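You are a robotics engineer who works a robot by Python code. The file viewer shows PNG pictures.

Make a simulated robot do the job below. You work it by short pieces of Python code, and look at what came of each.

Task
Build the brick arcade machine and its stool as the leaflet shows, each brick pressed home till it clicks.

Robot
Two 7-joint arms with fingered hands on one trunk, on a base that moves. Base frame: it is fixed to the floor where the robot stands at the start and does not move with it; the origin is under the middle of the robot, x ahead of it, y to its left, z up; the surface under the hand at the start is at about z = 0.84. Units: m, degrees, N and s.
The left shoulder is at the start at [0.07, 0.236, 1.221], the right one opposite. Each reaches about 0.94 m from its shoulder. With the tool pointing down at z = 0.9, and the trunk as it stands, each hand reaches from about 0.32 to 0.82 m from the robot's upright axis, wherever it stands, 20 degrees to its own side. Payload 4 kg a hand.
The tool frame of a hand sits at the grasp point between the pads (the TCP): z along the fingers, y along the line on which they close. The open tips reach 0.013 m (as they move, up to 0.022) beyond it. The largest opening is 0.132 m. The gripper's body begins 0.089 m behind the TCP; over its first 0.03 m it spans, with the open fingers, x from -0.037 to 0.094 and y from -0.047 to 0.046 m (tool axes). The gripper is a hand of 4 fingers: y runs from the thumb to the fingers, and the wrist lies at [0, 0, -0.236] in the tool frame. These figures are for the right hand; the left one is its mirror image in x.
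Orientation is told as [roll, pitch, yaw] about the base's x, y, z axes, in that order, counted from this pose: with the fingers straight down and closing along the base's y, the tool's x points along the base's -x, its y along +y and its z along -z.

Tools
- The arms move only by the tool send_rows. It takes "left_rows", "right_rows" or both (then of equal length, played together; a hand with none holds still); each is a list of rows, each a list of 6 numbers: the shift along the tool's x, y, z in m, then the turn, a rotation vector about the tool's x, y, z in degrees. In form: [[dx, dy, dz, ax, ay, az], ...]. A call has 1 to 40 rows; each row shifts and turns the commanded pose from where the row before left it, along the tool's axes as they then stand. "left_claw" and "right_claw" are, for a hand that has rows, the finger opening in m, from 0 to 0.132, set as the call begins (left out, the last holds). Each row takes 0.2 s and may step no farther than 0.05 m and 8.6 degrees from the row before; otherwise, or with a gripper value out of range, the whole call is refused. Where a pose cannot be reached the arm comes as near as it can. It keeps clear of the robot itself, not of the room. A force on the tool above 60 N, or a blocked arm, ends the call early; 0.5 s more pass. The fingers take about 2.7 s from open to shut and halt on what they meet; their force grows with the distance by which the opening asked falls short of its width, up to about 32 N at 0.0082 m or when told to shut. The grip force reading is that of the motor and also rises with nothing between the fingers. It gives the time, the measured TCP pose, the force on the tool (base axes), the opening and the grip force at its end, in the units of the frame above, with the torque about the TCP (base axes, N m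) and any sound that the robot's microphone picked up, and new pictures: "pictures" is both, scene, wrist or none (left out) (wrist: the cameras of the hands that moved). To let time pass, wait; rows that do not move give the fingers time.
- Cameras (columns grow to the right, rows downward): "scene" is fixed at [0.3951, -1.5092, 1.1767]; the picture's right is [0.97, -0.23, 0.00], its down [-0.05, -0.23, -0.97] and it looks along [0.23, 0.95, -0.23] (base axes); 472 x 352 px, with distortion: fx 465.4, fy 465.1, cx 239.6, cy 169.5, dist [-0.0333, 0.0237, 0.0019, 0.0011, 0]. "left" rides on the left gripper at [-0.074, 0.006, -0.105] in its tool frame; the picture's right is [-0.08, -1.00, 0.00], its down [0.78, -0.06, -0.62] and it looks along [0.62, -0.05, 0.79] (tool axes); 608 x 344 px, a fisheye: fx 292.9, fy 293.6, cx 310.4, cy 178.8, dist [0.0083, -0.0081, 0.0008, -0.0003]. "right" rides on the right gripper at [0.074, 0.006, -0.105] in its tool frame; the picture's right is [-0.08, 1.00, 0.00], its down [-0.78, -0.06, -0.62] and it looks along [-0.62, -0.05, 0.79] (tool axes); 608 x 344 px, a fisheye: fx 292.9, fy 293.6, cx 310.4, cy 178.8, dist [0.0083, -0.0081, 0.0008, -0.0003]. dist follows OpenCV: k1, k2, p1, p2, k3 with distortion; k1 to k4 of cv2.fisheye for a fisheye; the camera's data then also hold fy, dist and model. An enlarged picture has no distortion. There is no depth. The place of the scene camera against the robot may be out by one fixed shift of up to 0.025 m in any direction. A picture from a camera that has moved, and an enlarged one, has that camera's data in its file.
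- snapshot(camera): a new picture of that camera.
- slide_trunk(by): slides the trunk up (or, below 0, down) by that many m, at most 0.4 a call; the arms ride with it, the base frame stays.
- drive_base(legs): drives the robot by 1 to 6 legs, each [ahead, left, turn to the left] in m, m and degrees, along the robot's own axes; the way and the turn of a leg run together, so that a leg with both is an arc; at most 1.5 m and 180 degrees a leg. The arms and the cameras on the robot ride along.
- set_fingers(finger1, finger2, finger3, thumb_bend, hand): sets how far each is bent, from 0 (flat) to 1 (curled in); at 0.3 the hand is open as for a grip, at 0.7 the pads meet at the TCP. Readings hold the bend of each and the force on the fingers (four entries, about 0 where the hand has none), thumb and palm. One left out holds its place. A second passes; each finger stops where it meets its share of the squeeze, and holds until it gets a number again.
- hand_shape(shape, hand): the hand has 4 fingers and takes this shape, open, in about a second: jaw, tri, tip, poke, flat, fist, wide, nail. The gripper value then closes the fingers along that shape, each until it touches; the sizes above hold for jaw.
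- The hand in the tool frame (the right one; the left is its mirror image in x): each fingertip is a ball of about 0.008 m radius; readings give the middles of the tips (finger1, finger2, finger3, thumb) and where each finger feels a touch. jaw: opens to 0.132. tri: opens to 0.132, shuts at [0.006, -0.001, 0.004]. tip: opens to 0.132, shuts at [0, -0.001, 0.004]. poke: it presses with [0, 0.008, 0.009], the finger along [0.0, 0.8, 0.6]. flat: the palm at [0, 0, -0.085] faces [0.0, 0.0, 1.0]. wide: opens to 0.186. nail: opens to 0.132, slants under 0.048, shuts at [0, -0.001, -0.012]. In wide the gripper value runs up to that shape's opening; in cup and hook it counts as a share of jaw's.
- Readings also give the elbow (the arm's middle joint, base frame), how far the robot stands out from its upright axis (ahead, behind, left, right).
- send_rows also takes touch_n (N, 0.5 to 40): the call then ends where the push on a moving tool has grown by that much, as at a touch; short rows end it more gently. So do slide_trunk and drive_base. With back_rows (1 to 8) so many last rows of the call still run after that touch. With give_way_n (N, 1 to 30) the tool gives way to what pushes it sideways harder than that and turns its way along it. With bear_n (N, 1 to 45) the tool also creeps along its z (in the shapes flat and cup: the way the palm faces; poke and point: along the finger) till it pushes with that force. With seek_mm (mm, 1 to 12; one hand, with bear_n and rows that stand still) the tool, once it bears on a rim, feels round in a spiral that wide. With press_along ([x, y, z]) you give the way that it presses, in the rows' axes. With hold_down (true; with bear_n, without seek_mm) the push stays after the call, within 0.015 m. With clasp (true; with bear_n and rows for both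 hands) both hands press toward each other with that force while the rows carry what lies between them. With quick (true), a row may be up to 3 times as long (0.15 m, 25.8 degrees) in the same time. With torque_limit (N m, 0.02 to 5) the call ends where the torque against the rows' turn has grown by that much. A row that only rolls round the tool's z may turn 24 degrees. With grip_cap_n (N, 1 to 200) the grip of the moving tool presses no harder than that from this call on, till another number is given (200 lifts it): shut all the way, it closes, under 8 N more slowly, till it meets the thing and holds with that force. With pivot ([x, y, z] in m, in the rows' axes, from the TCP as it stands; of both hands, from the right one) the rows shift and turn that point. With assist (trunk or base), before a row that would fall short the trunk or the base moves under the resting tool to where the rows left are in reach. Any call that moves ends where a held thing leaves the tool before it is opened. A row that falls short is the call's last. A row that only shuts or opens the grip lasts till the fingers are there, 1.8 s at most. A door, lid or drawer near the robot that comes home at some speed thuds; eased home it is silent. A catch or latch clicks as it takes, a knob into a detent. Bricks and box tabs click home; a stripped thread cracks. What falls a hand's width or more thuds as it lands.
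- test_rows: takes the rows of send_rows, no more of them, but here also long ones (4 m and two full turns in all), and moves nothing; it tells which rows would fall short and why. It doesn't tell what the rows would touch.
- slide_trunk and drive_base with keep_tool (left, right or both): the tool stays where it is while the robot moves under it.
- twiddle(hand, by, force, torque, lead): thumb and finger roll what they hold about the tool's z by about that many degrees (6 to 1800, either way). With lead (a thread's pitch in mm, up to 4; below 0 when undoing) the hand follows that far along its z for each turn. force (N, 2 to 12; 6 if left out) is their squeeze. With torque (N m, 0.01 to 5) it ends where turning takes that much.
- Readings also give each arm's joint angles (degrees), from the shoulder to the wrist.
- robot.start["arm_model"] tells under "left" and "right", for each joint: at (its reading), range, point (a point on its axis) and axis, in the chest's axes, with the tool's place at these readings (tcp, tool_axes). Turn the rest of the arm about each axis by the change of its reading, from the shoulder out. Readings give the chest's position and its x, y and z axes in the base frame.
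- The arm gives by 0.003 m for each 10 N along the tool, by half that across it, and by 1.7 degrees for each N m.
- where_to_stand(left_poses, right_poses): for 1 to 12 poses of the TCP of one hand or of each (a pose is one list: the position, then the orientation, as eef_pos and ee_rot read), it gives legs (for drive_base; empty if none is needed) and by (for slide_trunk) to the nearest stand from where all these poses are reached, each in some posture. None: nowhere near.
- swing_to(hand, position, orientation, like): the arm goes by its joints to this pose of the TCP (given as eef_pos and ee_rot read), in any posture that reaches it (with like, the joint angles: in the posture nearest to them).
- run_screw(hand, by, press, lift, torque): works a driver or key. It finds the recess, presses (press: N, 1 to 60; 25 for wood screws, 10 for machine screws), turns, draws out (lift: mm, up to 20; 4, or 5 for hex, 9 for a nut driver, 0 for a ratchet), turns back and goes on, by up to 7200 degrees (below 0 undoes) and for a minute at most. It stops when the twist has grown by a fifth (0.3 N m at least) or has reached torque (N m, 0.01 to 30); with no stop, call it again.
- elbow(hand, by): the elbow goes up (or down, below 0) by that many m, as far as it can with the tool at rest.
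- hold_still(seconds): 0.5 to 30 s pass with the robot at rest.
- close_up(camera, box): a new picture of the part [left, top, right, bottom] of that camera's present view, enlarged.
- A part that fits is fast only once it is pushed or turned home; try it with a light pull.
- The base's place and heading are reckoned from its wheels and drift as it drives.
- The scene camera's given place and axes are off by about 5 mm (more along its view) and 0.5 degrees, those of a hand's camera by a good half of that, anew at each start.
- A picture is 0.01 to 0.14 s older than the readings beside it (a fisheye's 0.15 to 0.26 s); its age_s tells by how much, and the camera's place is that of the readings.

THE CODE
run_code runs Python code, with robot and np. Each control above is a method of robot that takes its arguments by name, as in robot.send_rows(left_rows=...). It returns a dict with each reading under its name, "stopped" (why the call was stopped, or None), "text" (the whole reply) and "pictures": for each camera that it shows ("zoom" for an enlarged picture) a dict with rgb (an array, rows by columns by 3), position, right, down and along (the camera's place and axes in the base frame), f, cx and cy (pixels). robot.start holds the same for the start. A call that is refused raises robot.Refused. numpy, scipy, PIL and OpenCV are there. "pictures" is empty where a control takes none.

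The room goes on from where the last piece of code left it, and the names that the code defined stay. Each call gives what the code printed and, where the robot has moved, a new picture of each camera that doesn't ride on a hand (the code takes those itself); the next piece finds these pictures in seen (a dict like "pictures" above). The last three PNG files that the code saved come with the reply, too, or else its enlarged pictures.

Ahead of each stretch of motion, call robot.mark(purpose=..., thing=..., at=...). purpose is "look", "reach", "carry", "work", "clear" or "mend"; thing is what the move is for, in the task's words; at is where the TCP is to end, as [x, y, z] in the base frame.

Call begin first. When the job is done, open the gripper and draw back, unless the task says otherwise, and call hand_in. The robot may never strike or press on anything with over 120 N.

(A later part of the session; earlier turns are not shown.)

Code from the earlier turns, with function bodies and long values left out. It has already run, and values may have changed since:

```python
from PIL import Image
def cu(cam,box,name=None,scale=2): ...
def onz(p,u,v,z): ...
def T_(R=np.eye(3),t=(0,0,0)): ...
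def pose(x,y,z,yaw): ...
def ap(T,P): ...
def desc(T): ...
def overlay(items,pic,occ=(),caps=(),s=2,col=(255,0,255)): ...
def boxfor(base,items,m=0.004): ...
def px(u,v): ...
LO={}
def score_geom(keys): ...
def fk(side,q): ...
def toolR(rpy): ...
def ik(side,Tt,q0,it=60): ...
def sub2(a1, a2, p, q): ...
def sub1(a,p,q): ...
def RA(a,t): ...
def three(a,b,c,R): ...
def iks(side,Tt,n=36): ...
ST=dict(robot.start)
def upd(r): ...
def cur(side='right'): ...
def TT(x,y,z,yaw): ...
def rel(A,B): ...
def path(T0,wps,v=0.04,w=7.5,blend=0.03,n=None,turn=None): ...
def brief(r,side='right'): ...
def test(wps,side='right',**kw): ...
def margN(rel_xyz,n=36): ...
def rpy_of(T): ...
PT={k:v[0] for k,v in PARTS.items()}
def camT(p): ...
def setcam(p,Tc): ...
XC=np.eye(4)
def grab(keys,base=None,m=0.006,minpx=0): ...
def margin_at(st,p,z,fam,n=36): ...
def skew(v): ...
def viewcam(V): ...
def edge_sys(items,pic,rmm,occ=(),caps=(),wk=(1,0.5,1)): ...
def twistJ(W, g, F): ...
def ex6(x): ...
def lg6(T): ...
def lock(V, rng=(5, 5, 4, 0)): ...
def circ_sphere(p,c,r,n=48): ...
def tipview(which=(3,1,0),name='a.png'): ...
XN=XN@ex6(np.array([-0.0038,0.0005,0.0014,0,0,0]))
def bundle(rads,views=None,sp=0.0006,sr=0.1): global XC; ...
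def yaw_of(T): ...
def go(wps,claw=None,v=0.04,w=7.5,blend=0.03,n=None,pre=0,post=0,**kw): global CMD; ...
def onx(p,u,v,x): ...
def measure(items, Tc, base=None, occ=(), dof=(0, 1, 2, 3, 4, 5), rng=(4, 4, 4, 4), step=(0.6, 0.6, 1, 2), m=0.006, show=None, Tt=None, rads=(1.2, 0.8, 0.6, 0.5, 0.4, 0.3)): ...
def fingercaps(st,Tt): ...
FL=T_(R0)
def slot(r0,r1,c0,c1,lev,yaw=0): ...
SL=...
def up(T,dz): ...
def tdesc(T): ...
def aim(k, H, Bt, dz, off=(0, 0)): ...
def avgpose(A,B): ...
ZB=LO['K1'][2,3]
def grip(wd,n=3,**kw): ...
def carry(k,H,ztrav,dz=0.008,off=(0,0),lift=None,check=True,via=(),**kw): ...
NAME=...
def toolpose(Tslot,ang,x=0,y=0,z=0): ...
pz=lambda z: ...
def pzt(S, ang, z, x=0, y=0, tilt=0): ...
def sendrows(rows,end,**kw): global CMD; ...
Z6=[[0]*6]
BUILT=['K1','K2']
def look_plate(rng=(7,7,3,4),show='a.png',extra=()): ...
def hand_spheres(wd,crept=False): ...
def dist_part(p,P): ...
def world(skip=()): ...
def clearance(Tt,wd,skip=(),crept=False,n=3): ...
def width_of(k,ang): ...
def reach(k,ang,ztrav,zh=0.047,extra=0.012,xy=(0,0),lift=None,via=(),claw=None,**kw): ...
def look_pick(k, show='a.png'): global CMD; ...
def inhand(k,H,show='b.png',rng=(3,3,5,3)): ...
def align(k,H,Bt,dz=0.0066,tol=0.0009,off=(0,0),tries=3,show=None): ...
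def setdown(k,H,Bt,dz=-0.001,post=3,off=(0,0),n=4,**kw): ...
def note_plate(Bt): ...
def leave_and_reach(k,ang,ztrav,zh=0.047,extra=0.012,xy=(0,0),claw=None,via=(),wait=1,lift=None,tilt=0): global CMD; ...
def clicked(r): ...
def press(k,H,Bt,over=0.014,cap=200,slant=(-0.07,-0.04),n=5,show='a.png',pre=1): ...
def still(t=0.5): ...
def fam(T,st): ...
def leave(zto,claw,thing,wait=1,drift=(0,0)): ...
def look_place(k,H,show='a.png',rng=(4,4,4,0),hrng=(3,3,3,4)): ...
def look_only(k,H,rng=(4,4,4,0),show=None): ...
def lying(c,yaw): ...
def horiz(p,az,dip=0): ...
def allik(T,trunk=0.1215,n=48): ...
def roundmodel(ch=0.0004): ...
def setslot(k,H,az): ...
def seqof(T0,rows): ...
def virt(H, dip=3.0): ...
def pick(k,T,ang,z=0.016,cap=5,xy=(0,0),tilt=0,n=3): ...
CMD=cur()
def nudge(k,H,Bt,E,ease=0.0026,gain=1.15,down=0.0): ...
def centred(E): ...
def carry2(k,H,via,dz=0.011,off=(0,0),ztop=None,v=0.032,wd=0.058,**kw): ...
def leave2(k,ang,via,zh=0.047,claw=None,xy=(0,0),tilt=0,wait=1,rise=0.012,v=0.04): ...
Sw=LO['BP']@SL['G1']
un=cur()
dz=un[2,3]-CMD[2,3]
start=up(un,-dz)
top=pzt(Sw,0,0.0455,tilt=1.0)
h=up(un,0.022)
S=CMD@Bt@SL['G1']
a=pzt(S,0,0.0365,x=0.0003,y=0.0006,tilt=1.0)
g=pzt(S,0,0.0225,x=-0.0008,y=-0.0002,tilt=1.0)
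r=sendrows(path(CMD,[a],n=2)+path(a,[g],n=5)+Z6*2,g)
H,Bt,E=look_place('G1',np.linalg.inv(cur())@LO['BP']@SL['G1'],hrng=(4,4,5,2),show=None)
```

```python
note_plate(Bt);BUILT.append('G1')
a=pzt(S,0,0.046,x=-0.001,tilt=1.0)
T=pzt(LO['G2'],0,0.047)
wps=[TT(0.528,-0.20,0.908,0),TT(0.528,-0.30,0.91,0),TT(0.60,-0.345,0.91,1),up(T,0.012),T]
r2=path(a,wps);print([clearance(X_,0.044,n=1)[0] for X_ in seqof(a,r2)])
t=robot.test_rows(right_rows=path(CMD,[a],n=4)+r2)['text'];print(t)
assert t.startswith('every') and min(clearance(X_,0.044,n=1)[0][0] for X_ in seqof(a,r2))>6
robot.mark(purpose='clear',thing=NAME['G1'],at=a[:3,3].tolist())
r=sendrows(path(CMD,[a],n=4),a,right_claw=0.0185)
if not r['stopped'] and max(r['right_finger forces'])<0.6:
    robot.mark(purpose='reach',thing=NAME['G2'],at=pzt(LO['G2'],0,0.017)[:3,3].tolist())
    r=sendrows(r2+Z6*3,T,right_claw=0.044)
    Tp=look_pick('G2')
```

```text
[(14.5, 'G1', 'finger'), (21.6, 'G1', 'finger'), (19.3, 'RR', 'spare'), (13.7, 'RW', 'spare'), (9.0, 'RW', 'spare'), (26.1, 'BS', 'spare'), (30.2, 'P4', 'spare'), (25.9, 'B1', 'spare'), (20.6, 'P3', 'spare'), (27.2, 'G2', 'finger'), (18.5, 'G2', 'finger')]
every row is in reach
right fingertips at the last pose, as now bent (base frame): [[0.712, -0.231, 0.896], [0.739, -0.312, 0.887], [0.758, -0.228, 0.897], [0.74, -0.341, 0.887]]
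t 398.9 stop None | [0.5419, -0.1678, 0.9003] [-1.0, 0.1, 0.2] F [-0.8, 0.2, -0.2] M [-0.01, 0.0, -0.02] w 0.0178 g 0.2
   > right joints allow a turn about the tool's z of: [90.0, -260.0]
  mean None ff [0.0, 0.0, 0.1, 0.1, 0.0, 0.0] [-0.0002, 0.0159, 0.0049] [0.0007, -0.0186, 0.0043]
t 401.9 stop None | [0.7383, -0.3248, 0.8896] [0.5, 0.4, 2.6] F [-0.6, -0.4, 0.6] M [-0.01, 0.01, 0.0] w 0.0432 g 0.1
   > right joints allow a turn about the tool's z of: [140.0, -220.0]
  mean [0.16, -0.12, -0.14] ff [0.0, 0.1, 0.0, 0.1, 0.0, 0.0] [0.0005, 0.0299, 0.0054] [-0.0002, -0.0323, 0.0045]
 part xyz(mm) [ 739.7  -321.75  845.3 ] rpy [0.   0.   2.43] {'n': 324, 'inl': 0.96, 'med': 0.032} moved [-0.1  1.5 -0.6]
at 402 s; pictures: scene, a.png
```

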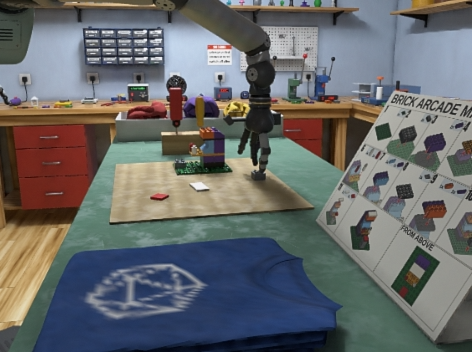

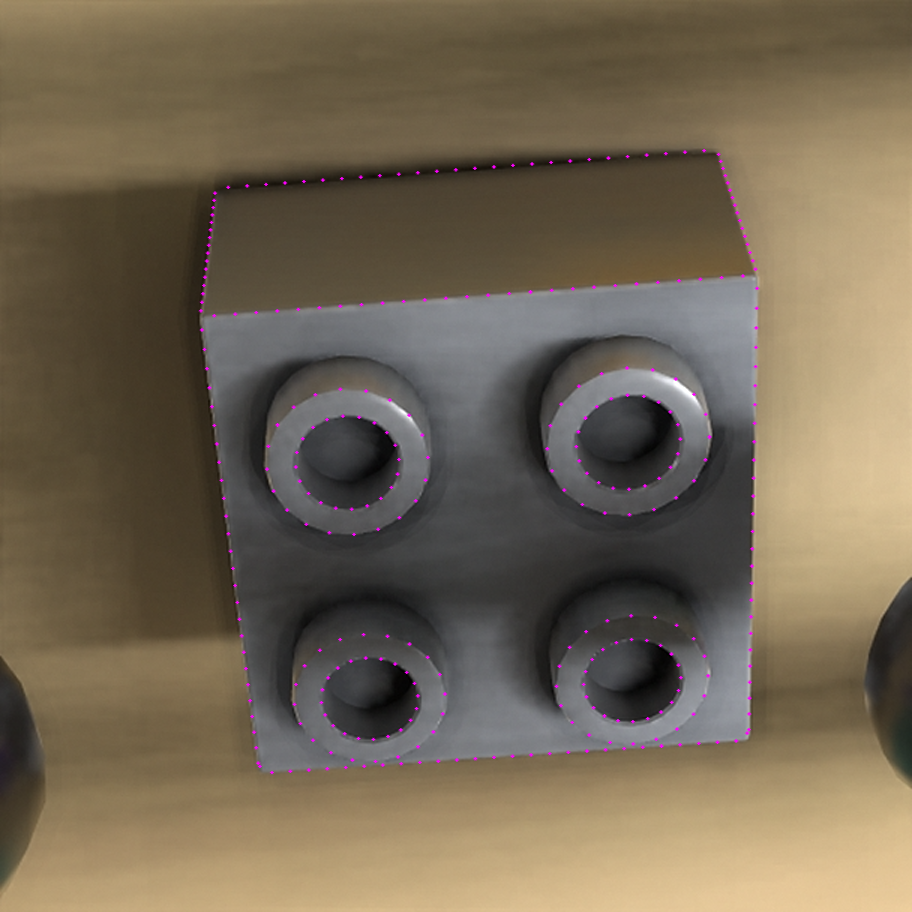

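```python
LO['G2']=Tp
H=pick('G2',Tp,0,z=0.0175,cap=7,tilt=-1.0)
H=inhand('G2',H,show=None)
r=carry2('G2',H,[(0.735,-0.33,0.888),(0.58,-0.345,0.895),(0.522,-0.31,0.903),(0.524,-0.20,0.906)],ztop=0.904,wd=0.028,grip_cap_n=10)
H,Bt,E=look_place('G2',H,rng=(6,6,4,0))
```

```text
t 403.2 stop None | [0.7405, -0.3212, 0.8627] [0.7, 0.2, 2.6] F [0.8, -0.4, -0.3] M [-0.01, -0.01, -0.04] w 0.0432 g 0.1
   > right joints allow a turn about the tool's z of: [150.0, -220.0]
t 405.1 stop None | [0.7402, -0.3212, 0.8627] [0.7, 0.2, 2.6] F [0.1, 0.8, 0.6] M [0.02, -0.01, 0.01] w 0.0271 g 7.1
   > right joints allow a turn about the tool's z of: [150.0, -220.0]
  mean [0.14, 0.0, -0.05] ff [0.0, 6.5, 0.0, 0.0, 6.6, 0.0] [[0.0233, 0.0861, -0.0021], [-0.0008, 0.0218, 0.0051], [-0.0227, 0.086, -0.0005], [0.0002, -0.0231, 0.0047]] [None, [0.0002, 0.0166, 0.0046], None, [-0.0001, -0.0154, 0.0043]]
 in hand xyz(mm) [ -1.15   0.48 -16.05] rpy [-1.03 -0.61 -0.05] {'n': 314, 'inl': 0.97, 'med': 0.033}
14 hand (13.0, 'G1', 'finger') part (np.float64(0.0075660806695724), 'G1')
t 408.7 stop None | [0.5465, -0.1666, 0.9008] [1.2, 0.6, 0.4] F [-0.1, 0.0, -0.5] M [-0.03, 0.0, 0.0] w 0.0271 g 10.0
   > right joints allow a turn about the tool's z of: [90.0, -260.0]
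  mean [0.0, -0.03, -0.23] ff [0.1, 9.3, 0.0, 0.0, 9.3, 0.0] [-0.0008, 0.0218, 0.0051] [-0.0002, -0.0217, 0.0039]
 in hand xyz(mm) [ -1.33   0.62 -15.73] rpy [-1.41 -0.41  0.  ] {'n': 310, 'inl': 0.99, 'med': 0.026}
 plate xyz(mm) [ 607.34 -168.41  846.37] rpy [-0.07 -0.07  0.19] {'n': 2098, 'inl': 0.78, 'med': 0.092}
 brick vs slot xyz(mm) [ 1.71  2.91 13.21] rpy [-0.14  0.26  0.2 ]
at 409 s; pictures: scene, a.png
```

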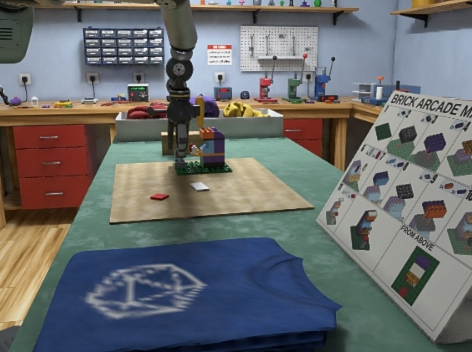

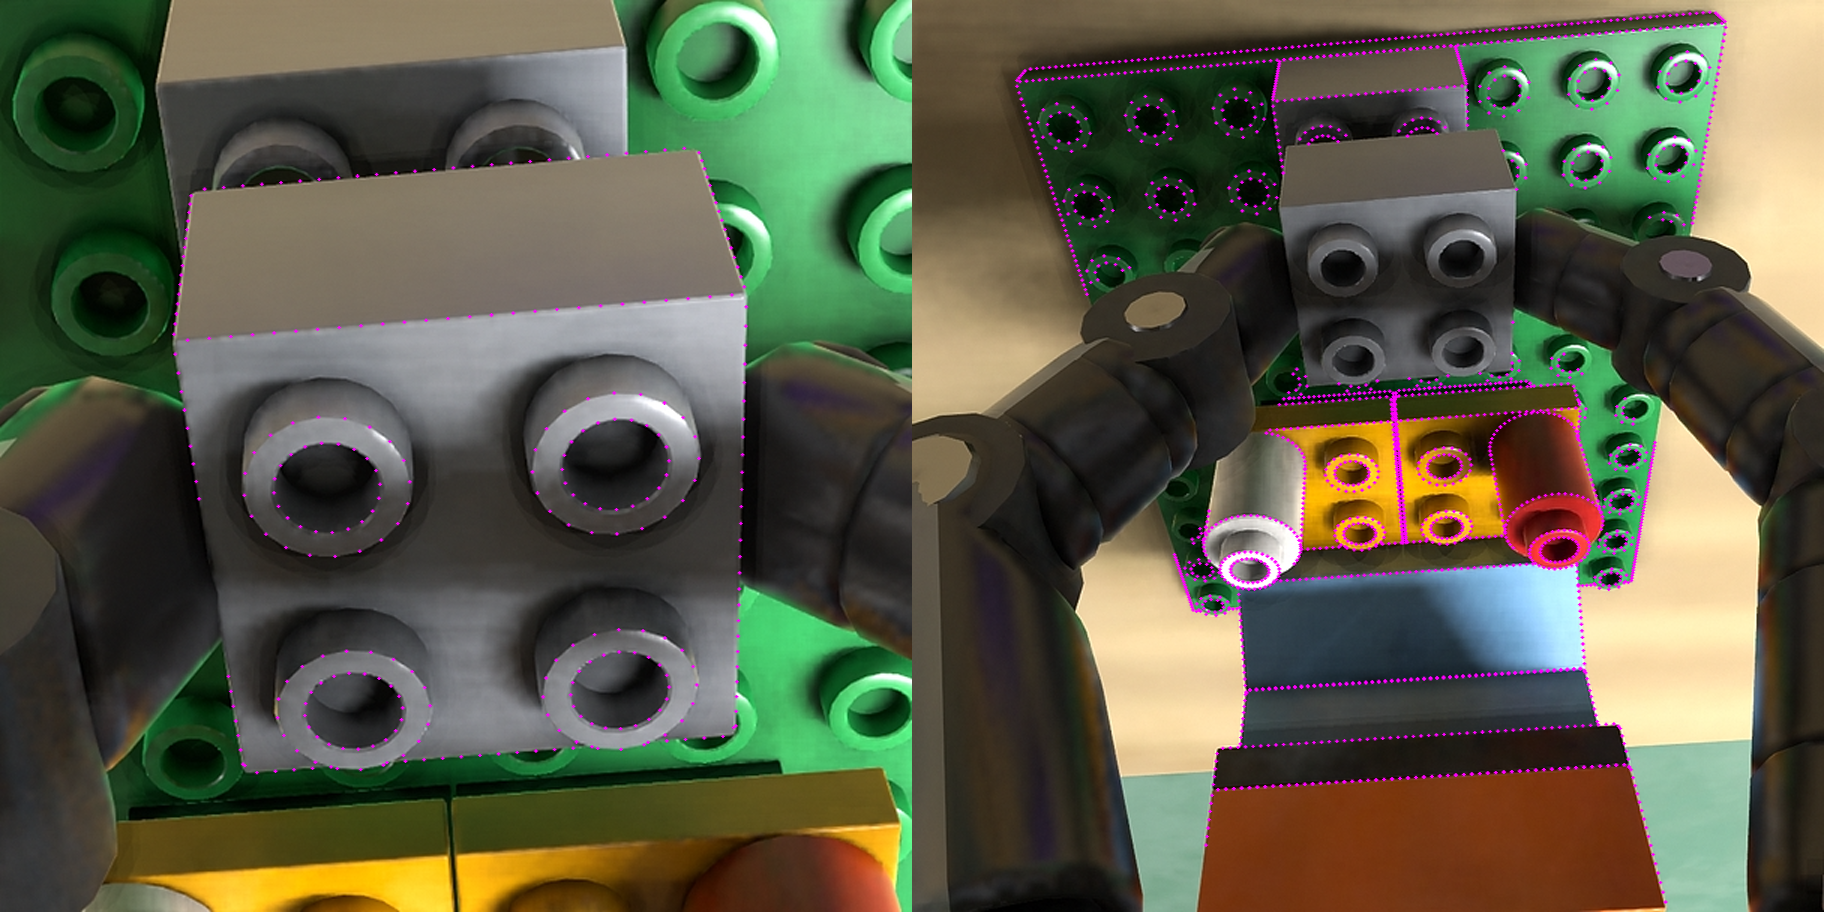

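```python
note_plate(Bt)
H,Bt,E=align('G2',H,Bt,dz=0.0064,tol=0.001)
r=setdown('G2',H,Bt,dz=0.0008,off=(E[0,3]*0.4,E[1,3]*0.4))
H,Bt,E=look_place('G2',H,hrng=(1.5,1.5,3,2),show=None)
if not centred(E) and np.hypot(E[0,3],E[1,3])<0.002 and E[2,3]>0.0038: H,Bt,E=nudge('G2',H,Bt,E,gain=1.3)
if centred(E):
    r,H,Bt,E=press('G2',H,Bt,over=0.0105,cap=200,show=None,slant=(-0.06,-0.06));print(r.get('right_touch'))
cu('scene',[160,125,239,184],'b.png',1.5)
```

```text
t 409.8 stop None | [0.5452, -0.1702, 0.8933] [1.2, 0.6, -0.1] F [0.5, -0.8, 0.5] M [0.01, -0.01, 0.0] w 0.0271 g 9.9
   > right joints allow a turn about the tool's z of: [90.0, -260.0]
 in hand xyz(mm) [ -1.34   0.66 -15.66] rpy [-1.41 -0.43  0.02] {'n': 310, 'inl': 0.99, 'med': 0.025}
 plate xyz(mm) [ 606.86 -169.34  846.64] rpy [-0.02 -0.12  0.23] {'n': 2144, 'inl': 0.79, 'med': 0.084}
 brick vs slot xyz(mm) [0.9  0.37 5.55] rpy [-0.19  0.28 -0.31]
t 411.3 stop None | [0.545, -0.171, 0.8902] [1.5, -0.1, 0.4] F [-1.2, -0.2, 4.9] M [0.0, 0.03, -0.03] w 0.0272 g 10.5
   > right joints allow a turn about the tool's z of: [90.0, -260.0]
  mean [-0.11, 0.92, 4.76] ff [0.1, 10.5, 0.1, 0.0, 10.0, 0.0] [0.0004, 0.0214, 0.005] [-0.0002, -0.0217, 0.0039]
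 in hand xyz(mm) [ -1.54   0.75 -14.93] rpy [-1.02  0.34 -0.12] {'n': 311, 'inl': 0.98, 'med': 0.029}
 plate xyz(mm) [ 607.6  -169.61  846.39] rpy [-0.08 -0.13  0.22] {'n': 2100, 'inl': 0.78, 'med': 0.086}
 brick vs slot xyz(mm) [-0.05 -0.06  3.44] rpy [0.56 0.37 0.07]
t 413.0 stop None | [0.5444, -0.1709, 0.8847] [1.6, 0.0, 0.2] F [0.9, -3.6, 18.8] M [-0.02, 0.01, 0.0] w 0.0278 g 32.0
   > right joints allow a turn about the tool's z of: [90.0, -260.0]
   > heard: click
  mean [0.86, -2.8, 19.05] ff [0.1, 32.8, 0.1, 0.0, 35.5, 0.0] [0.0, 0.0212, 0.0041] [-0.0001, -0.0209, 0.0023]
 in hand xyz(mm) [ -1.61   1.17 -13.15] rpy [-1.73  0.31 -0.09] {'n': 312, 'inl': 0.99, 'med': 0.018}
 plate xyz(mm) [ 606.98 -169.21  845.51] rpy [-0.06  0.16  0.1 ] {'n': 2050, 'inl': 0.78, 'med': 0.085}
 brick vs slot xyz(mm) [-0.27 -0.07  0.3 ] rpy [-0.07  0.16  0.01]
[None, [0.0, 0.0172, 0.0044], None, [-0.0003, -0.0156, 0.0029]]
at 413 s; pictures: scene, b.png
```

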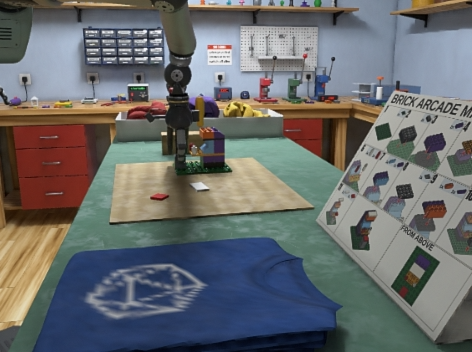

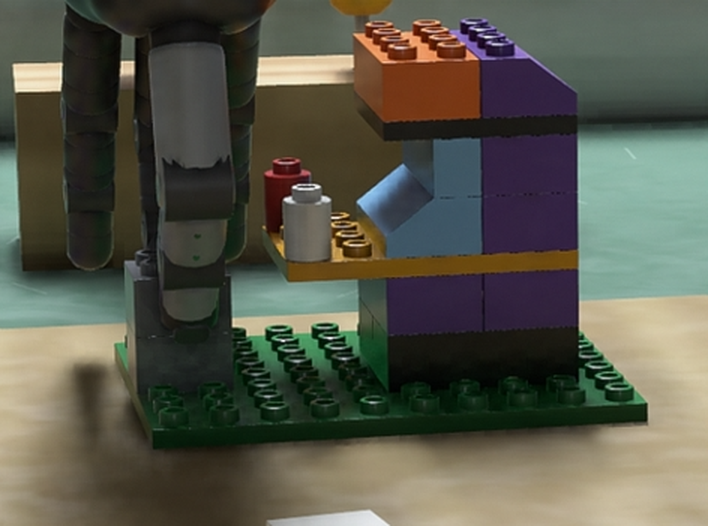

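```python
note_plate(Bt);BUILT.append('G2')
LO['TR']=pose(LO['TR'][0,3]-0.002,LO['TR'][1,3]-0.001,ZB,yaw_of(LO['TR']))
r=leave2('TR',0,[TT(0.538,-0.171,0.918,0),TT(0.515,-0.21,0.92,0),TT(0.49,-0.33,0.915,-15),TT(0.468,-0.435,0.895,-36)],zh=0.034,claw=0.043,rise=0.014)
Tp=look_pick('TR');LO['TR']=Tp
```

```text
16 [(12.3, 'G2', 'finger'), (15.3, 'G2', 'finger'), (28.2, 'G2', 'spare'), (25.9, 'G2', 'spare'), (43.2, 'RW', 'spare'), (52.9, 'TR', 'thumb'), (36.5, 'TR', 'thumb'), (29.0, 'TR', 'thumb'), (18.5, 'TR', 'finger')]
t 416.9 stop None | [0.4656, -0.4449, 0.8807] [-0.4, -0.2, -36.6] F [-0.2, -0.7, 0.0] M [0.05, 0.01, -0.01] w 0.044 g 0.1
   > right joints allow a turn about the tool's z of: [90.0, -250.0]
  mean [-0.07, 0.02, -0.18] ff [0.1, 0.1, 0.0, 0.0, 0.1, 0.0] [-0.0003, 0.0293, 0.0044] [-0.0005, -0.0302, 0.0045]
 part xyz(mm) [ 468.51 -442.02  846.4 ] rpy [  0.     0.   -36.84] {'n': 142, 'inl': 1.0, 'med': 0.021} moved [2.2 1.  0.1]
at 417 s; pictures: scene, a.png
```

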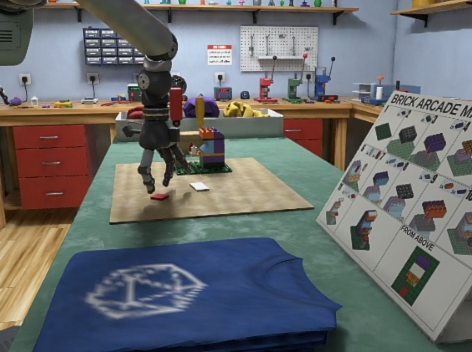

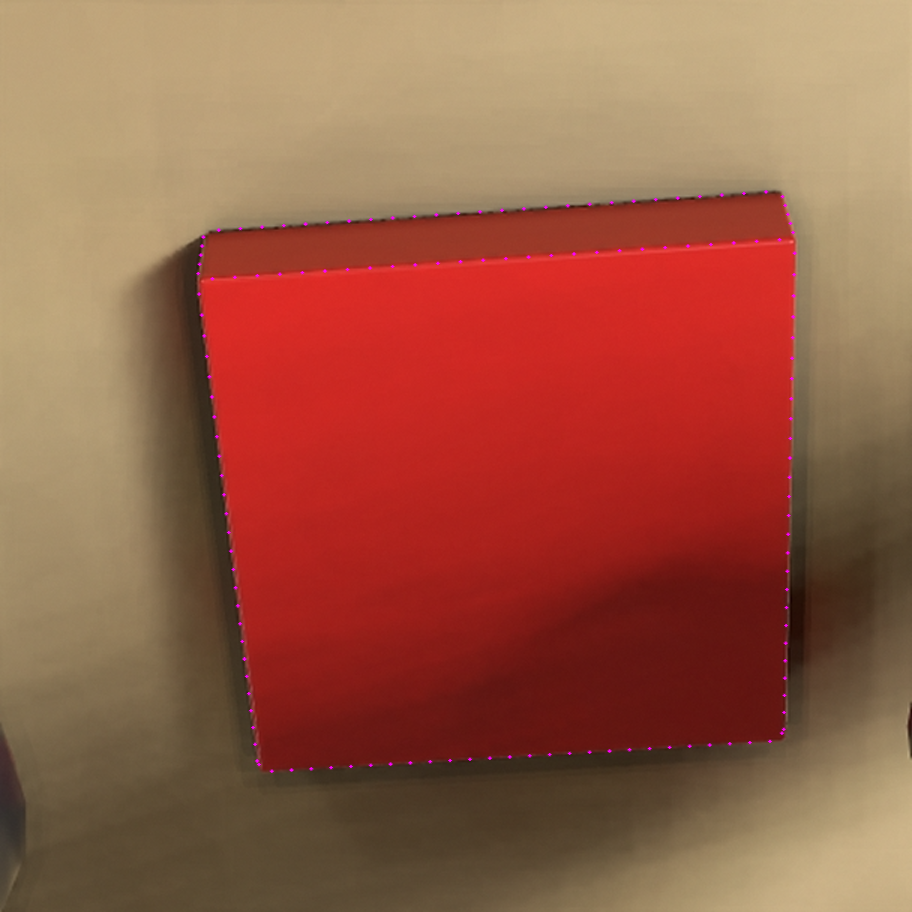

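```python
g=pzt(Tp,0,0.0128,-0.0005,0.0003,0.0);a=pzt(Tp,0,0.017,-0.0005,0.0003,0.0)
r=sendrows(path(CMD,[a],n=2)+path(a,[g],n=2)+Z6*2,g)
print(r['right_fingertips'],r.get('right_touch'))
H=inhand('TR',np.linalg.inv(cur())@Tp,show=None)
```

```text
t 418.2 stop None | [0.468, -0.4411, 0.8599] [-0.1, 0.2, -36.7] F [0.3, 0.3, 1.0] M [-0.07, 0.03, 0.02] w 0.0443 g 0.1
   > right joints allow a turn about the tool's z of: [90.0, -250.0]
  mean [-0.56, -1.05, 2.63] ff [0.0, 0.2, 0.1, 0.0, 1.6, 0.0] [-0.0003, 0.0293, 0.0044] [-0.0005, -0.0302, 0.0045]
[[0.0227, 0.1022, -0.0117], [-0.0003, 0.0293, 0.0044], [-0.0229, 0.102, -0.0121], [-0.0005, -0.0302, 0.0045]] [None, None, None, [-0.0013, -0.0357, 0.0137]]
 in hand xyz(mm) [  0.16  -2.06 -13.98] rpy [-0.04 -0.1  -0.3 ] {'n': 143, 'inl': 1.0, 'med': 0.026}
at 418 s; pictures: scene, 1102_zoom.png
```

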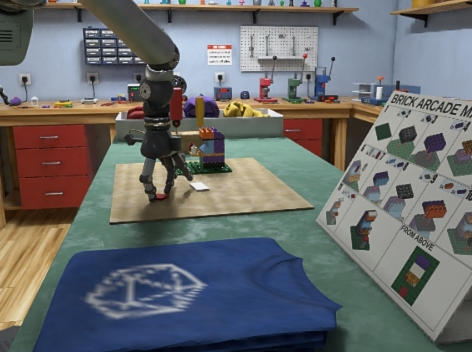

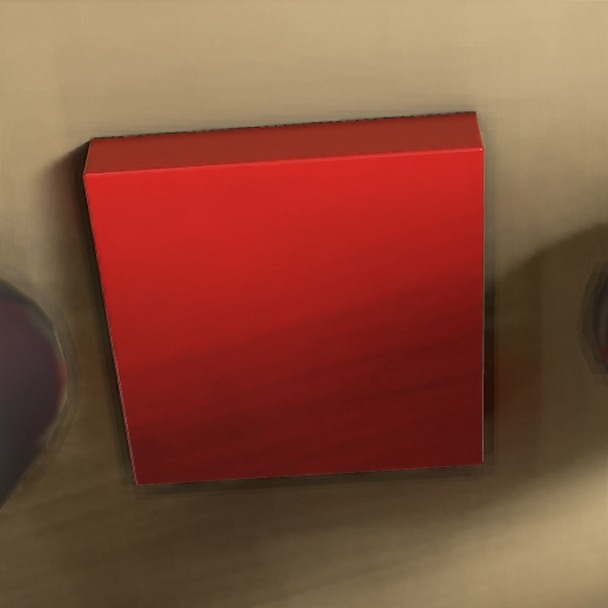

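```python
r=sendrows(Z6*7,CMD,right_claw=0.0,grip_cap_n=5);print(r.get('right_touch'))
H=inhand('TR',H,show=None)
robot.mark(purpose='carry',thing=NAME['TR'],at=(LO['BP']@SL['TR']@np.linalg.inv(H))[:3,3].tolist())
r=go([up(CMD,0.012)],n=8,post=3);print(r['right_mean force'],r['right_finger forces'],r['right_fingertips'],r.get('right_touch'))
H=inhand('TR',T_(t=(0,0,0.003))@H,show='a.png',rng=(3,4,6,3))
cu('scene',[125,165,195,215],'b.png',1.5)
```

```text
t 420.1 stop None | [0.469, -0.4396, 0.861] [0.0, 0.1, -36.6] F [0.1, -0.8, 4.9] M [-0.02, 0.0, -0.03] w 0.0232 g 5.2
   > right joints allow a turn about the tool's z of: [90.0, -250.0]
  mean [-0.06, -0.67, 3.71] ff [0.0, 4.8, 0.0, 0.0, 5.3, 0.0] [-0.0005, 0.0195, 0.0041] [-0.0001, -0.0211, 0.0041]
[None, [0.0002, 0.0144, 0.009], None, [0.0003, -0.016, 0.0093]]
 in hand xyz(mm) [  0.94  -0.01 -15.09] rpy [ 0.06 -0.04 -0.29] {'n': 107, 'inl': 1.0, 'med': 0.027}
t 422.5 stop None | [0.4673, -0.4417, 0.8707] [0.0, 0.2, -36.6] F [0.2, -0.3, -0.7] M [0.02, -0.02, 0.01] w 0.0191 g 4.9
   > right joints allow a turn about the tool's z of: [90.0, -250.0]
[-0.38, -0.37, -0.03] [0.1, 2.2, 0.1, 0.0, 2.3, 0.1] [[0.0227, 0.0818, 0.0027], [-0.0002, 0.0137, 0.0036], [-0.0231, 0.0813, 0.0011], [0.0004, -0.0176, 0.0031]] [None, [0.0, 0.0119, 0.0127], None, [0.002, -0.0202, 0.0132]]
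 in hand xyz(mm) [  1.78  -2.37 -19.5 ] rpy [ 3.08 -1.3   0.19] {'n': 96, 'inl': 0.89, 'med': 0.011}
at 423 s; pictures: scene, a.png, b.png
```

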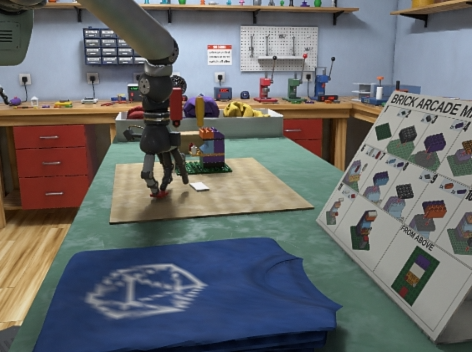

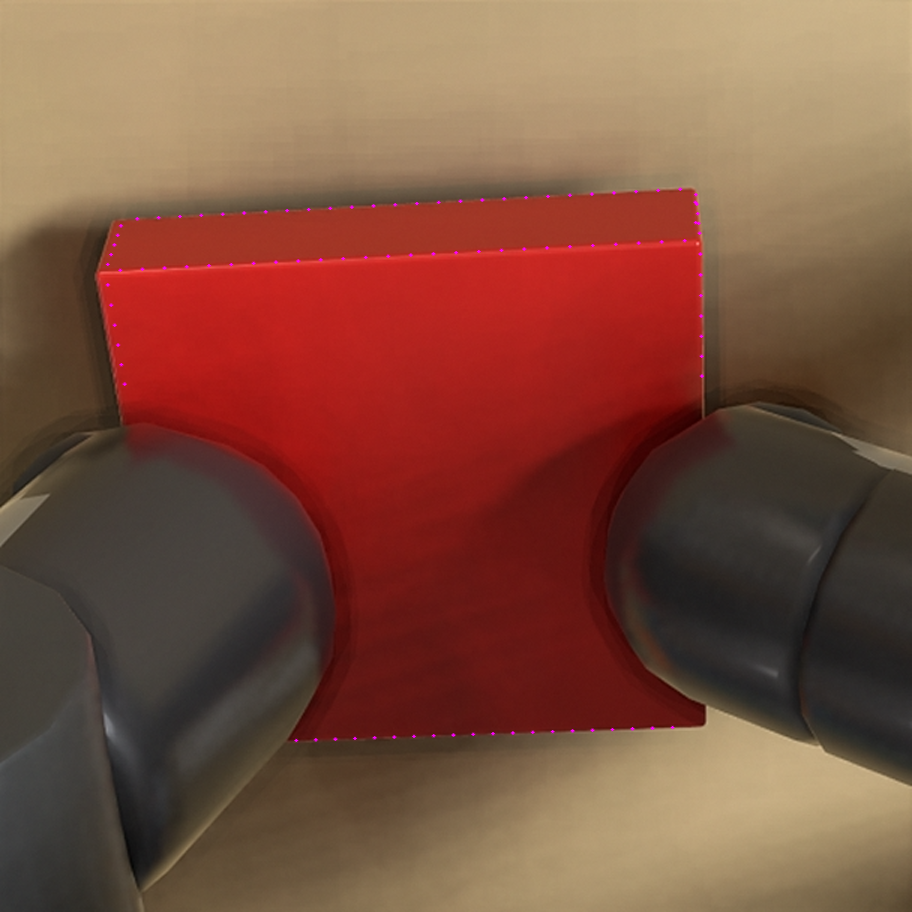

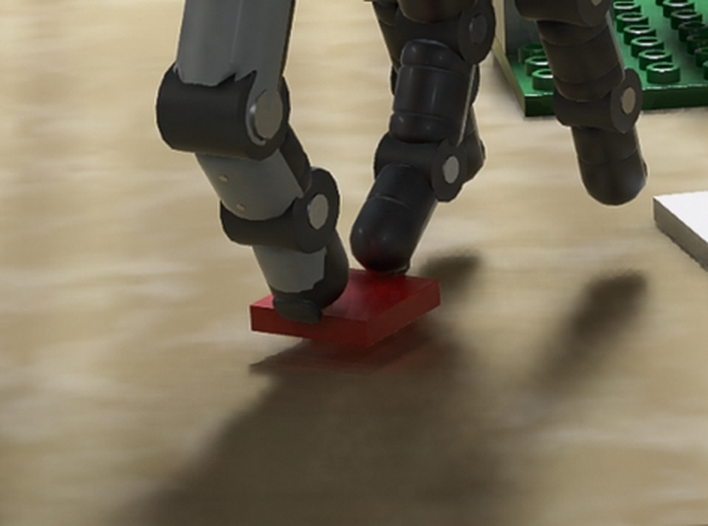

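```python
def refit(k,H,ss=(-0.003,-0.002,-0.001,0,0.001,0.002),show='a.png'):
    base=robot.snapshot(camera='right')['pictures']['right'];Cc=(XN@XC)[:3,3];c0=H[:3,3];d=(c0-Cc)/np.linalg.norm(c0-Cc);out=[]
    for s in ss:
        H2=T_(t=d*s)@H
        D,i,im=measure([(PT[k],H2)],XN@XC,base,rng=None,m=0.005,rads=(.8,.6,.5,.4,.3));out.append((i['inl']-i['med'],D@H2,im));print(s,desc(FL@D@H2),i)
    out.sort(key=lambda o:-o[0])
    if show: Image.fromarray(out[0][2]).save(show)
    return out[0][1]
H=refit('TR',H)
```

```text
-0.003 xyz(mm) [  0.81  -2.68 -18.03] rpy [ 2.31 -0.21 -0.21] {'n': 95, 'inl': 1.0, 'med': 0.027}
-0.002 xyz(mm) [  1.78  -2.39 -19.52] rpy [ 3.11 -1.25  0.2 ] {'n': 96, 'inl': 0.89, 'med': 0.012}
-0.001 xyz(mm) [  1.77  -2.33 -19.48] rpy [ 3.25 -1.26  0.29] {'n': 96, 'inl': 0.89, 'med': 0.012}
0 xyz(mm) [  1.44  -2.72 -18.91] rpy [ 1.58 -0.97 -0.52] {'n': 95, 'inl': 0.93, 'med': 0.027}
0.001 xyz(mm) [  1.7   -2.33 -19.35] rpy [ 3.26 -1.22  0.29] {'n': 97, 'inl': 0.89, 'med': 0.009}
0.002 xyz(mm) [  1.72  -2.29 -19.35] rpy [ 3.37 -1.28  0.35] {'n': 97, 'inl': 0.89, 'med': 0.01}
at 423 s; pictures: a.png
```

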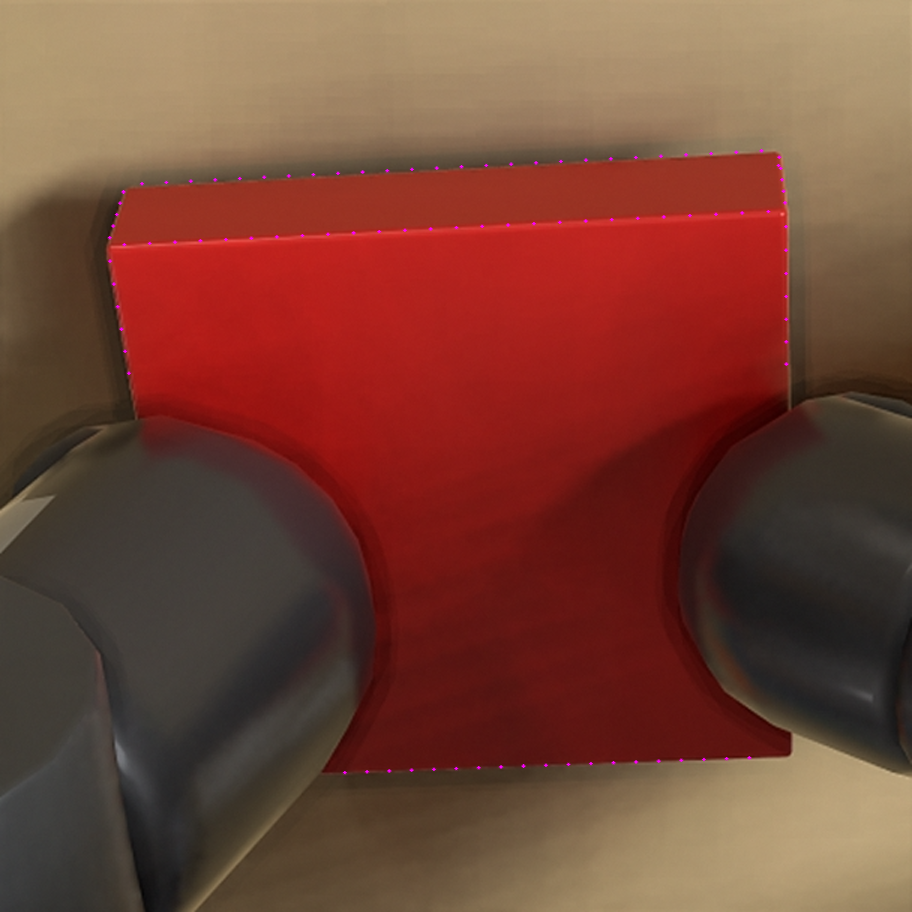

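```python
r=carry2('TR',H,[(0.472,-0.43,0.885),(0.505,-0.30,0.905),(0.522,-0.225,0.923)],ztop=0.923,wd=0.014,v=0.025,dz=0.010)
print(r['right_finger forces'],r.get('right_touch'))
assert not r['stopped']
H=refit('TR',H,ss=(-0.001,0,0.001),show='b.png')
Bt,E=look_only('TR',H,rng=(6,6,4,0),show='a.png')
```

```text
13 hand (4.7, 'G2', 'crept') part (np.float64(0.006666751585178306), 'G2')
t 423.6 stop stopped in row 4 (right hand): the held thing left the tool; the commanded pose is now the measured one | [0.4745, -0.4146, 0.8884] [0.2, 0.0, -32.5] F [0.5, 0.8, 0.1] M [0.02, -0.05, -0.02] w 0.0068 g 0.0
   > right joints allow a turn about the tool's z of: [90.0, -250.0]
   > stopped in row 4 (right hand): the held thing left the tool; the commanded pose is now the measured one
  mean None ff [0.0, 0.0, 0.0, 0.0, 0.0, 0.0] [-0.0005, 0.0111, 0.0049] [-0.0001, -0.0137, 0.0042]
[0.0, 0.0, 0.0, 0.0, 0.0, 0.0] None
Traceback (most recent call last):
  File "code186", line 3, in <module>
    assert not r['stopped']
           ^^^^^^^^^^^^^^^^
AssertionError
at 424 s; pictures: scene
```

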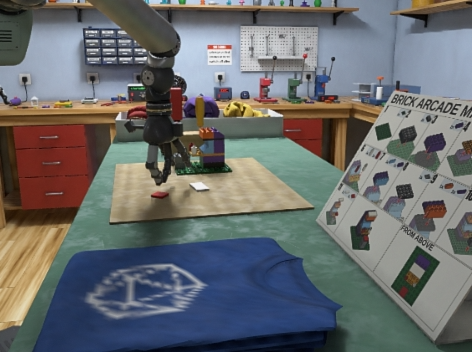

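```python
CMD=cur()
pr=robot.snapshot(camera='right')['pictures']['right'];Image.fromarray(pr['rgb']).resize((1216,688),Image.LANCZOS).save('a.png')
cu('scene',[125,160,195,210],'b.png',1.5)
print(ST['right_fingertips'])
```

```text
[[0.0227, 0.1024, -0.0109], [-0.0005, 0.0111, 0.0049], [-0.0231, 0.1011, -0.0108], [-0.0001, -0.0137, 0.0042]]
at 424 s; pictures: a.png, b.png
```

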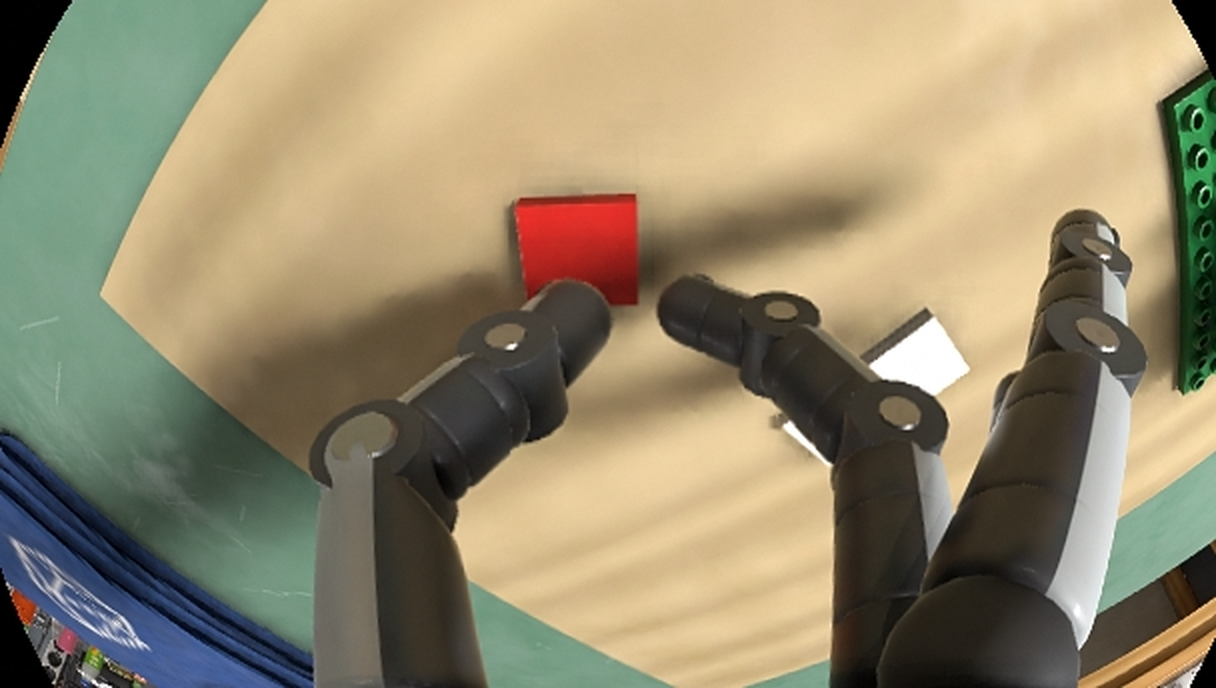

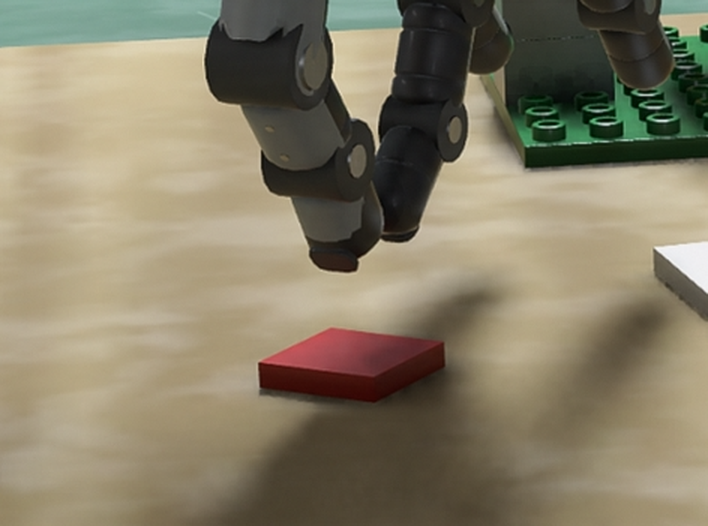

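```python
Tc=CMD@XN@XC;pr2=setcam(pr,Tc)
A=onz(pr2,519/2,205/2,ZB+0.0064);B=onz(pr2,637/2,202/2,ZB+0.0064);u=(B-A)/np.linalg.norm(B-A);yw=np.degrees(np.arctan2(u[1],u[0]))-90
c=(A+B)/2+0.0157*np.array([np.cos(np.radians(yw)),np.sin(np.radians(yw)),0]);print(A,B,np.linalg.norm(B-A),yw,c)
LO['TR']=pose(c[0],c[1],ZB,yw)
robot.mark(purpose='mend',thing=NAME['TR'],at=[c[0],c[1],ZB])
r=upd(robot.hand_shape(shape='nail',hand='right'));brief(r)
T=pzt(LO['TR'],0,0.022)
r=sendrows(path(CMD,[up(T,0.012)],n=7)+path(up(T,0.012),[T],n=3)+Z6*4,T,right_claw=0.042)
print(r['right_fingertips'])
Tp=look_pick('TR');LO['TR']=Tp
cu('scene',[125,160,195,210],'b.png',1.5)
```

```text
[ 0.446  -0.4298  0.8527] [ 0.464  -0.4053  0.8527] 0.030390741897056924 -36.341483305352284 [ 0.4676 -0.4269  0.8527]
t 424.6 stop None | [0.4749, -0.4134, 0.887] [0.0, 0.1, -32.5] F [-0.7, 0.2, 1.3] M [-0.01, -0.01, -0.02] w 0.132 g 0.2
t 427.9 stop None | [0.4683, -0.427, 0.8666] [-0.2, 0.2, -35.9] F [-0.5, -0.4, -0.3] M [0.01, 0.03, -0.02] w 0.0404 g 0.0
   > right joints allow a turn about the tool's z of: [90.0, -250.0]
  mean [0.06, 0.09, 0.3] ff [0.0, 0.0, 0.0, 0.0, 0.1, 0.1] [-0.0009, 0.0283, -0.011] [-0.0003, -0.031, -0.012]
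[[0.0227, 0.1007, -0.011], [-0.0009, 0.0283, -0.011], [-0.0229, 0.1009, -0.0111], [-0.0003, -0.031, -0.012]]
 part xyz(mm) [ 468.64 -427.33  846.51] rpy [  0.     0.   -35.61] {'n': 143, 'inl': 0.99, 'med': 0.019} moved [ 1.  -0.5  0.2]
at 428 s; pictures: scene, a.png, b.png
```

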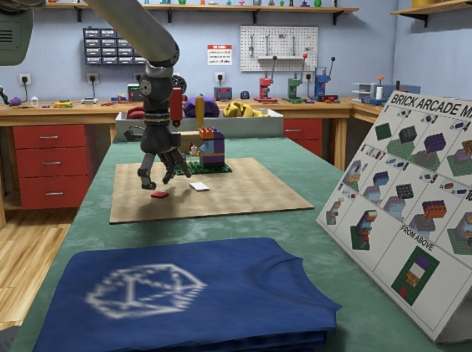

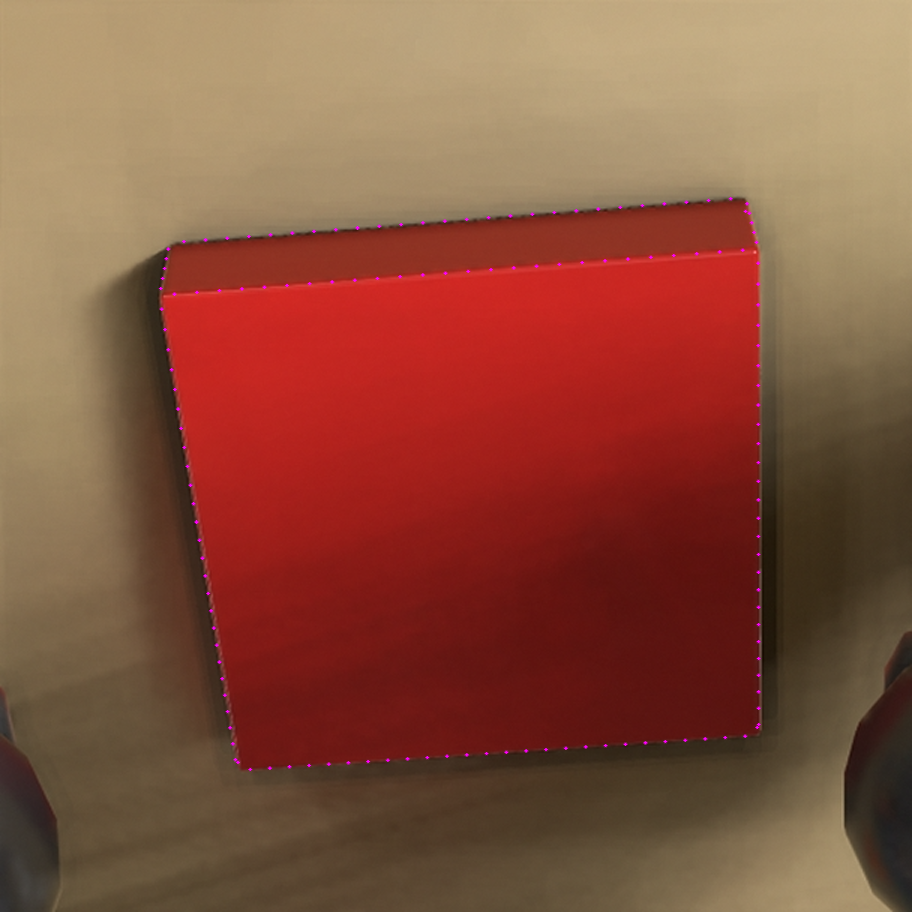

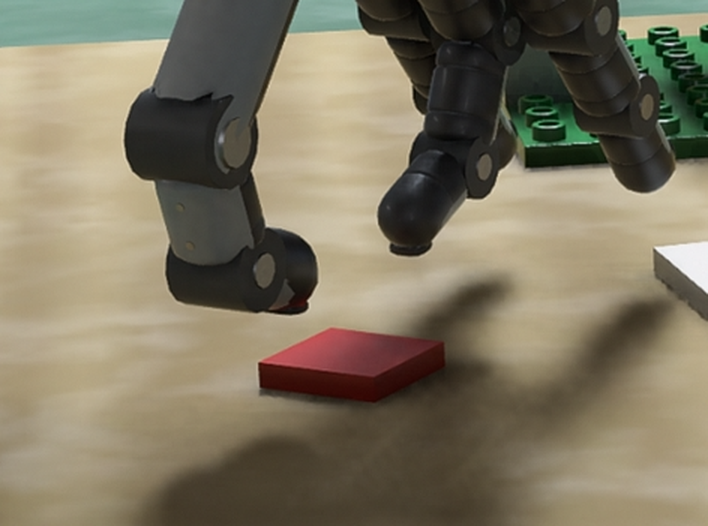

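```python
D,i,im=measure([(PT['TW'],LO['TW'])],CMD@XN@XC,dof=(0,1,5),rng=(6,6,0,3),step=(.6,.6,1,1.5),show='b.png',m=0.008);print(desc(D@LO['TW']),i)
for ang in(0,90):
    g=pzt(Tp,ang,-0.002)
    for q in([0.023,0.1008,-0.011],[-0.023,0.1008,-0.011],[0.023,0.08,0.002],[-0.023,0.08,0.002]):
        p_=ap(g,np.array([q]));print(ang,np.round(p_*1000),round(float(dist_part(PT['TW'],ap(np.linalg.inv(LO['TW']),p_))[0]-0.008)*1000,1))
pr=robot.snapshot(camera='right')['pictures']['right'];Image.fromarray(pr['rgb']).resize((1216,688),Image.LANCZOS).save('a.png')
```

```text
xyz(mm) [ 570.28 -378.64  846.32] rpy [0.   0.   9.54] {'n': 39, 'inl': 0.64, 'med': 0.037}
0 [[ 509. -332.  856.]] 37.1
0 [[ 546. -359.  856.]] -1.5
0 [[ 497. -349.  843.]] 45.9
0 [[ 534. -376.  843.]] 13.0
90 [[ 373. -387.  856.]] 173.0
90 [[ 400. -350.  856.]] 142.3
90 [[ 390. -399.  843.]] 158.4
90 [[ 417. -362.  843.]] 126.0
at 428 s; pictures: b.png, a.png
```

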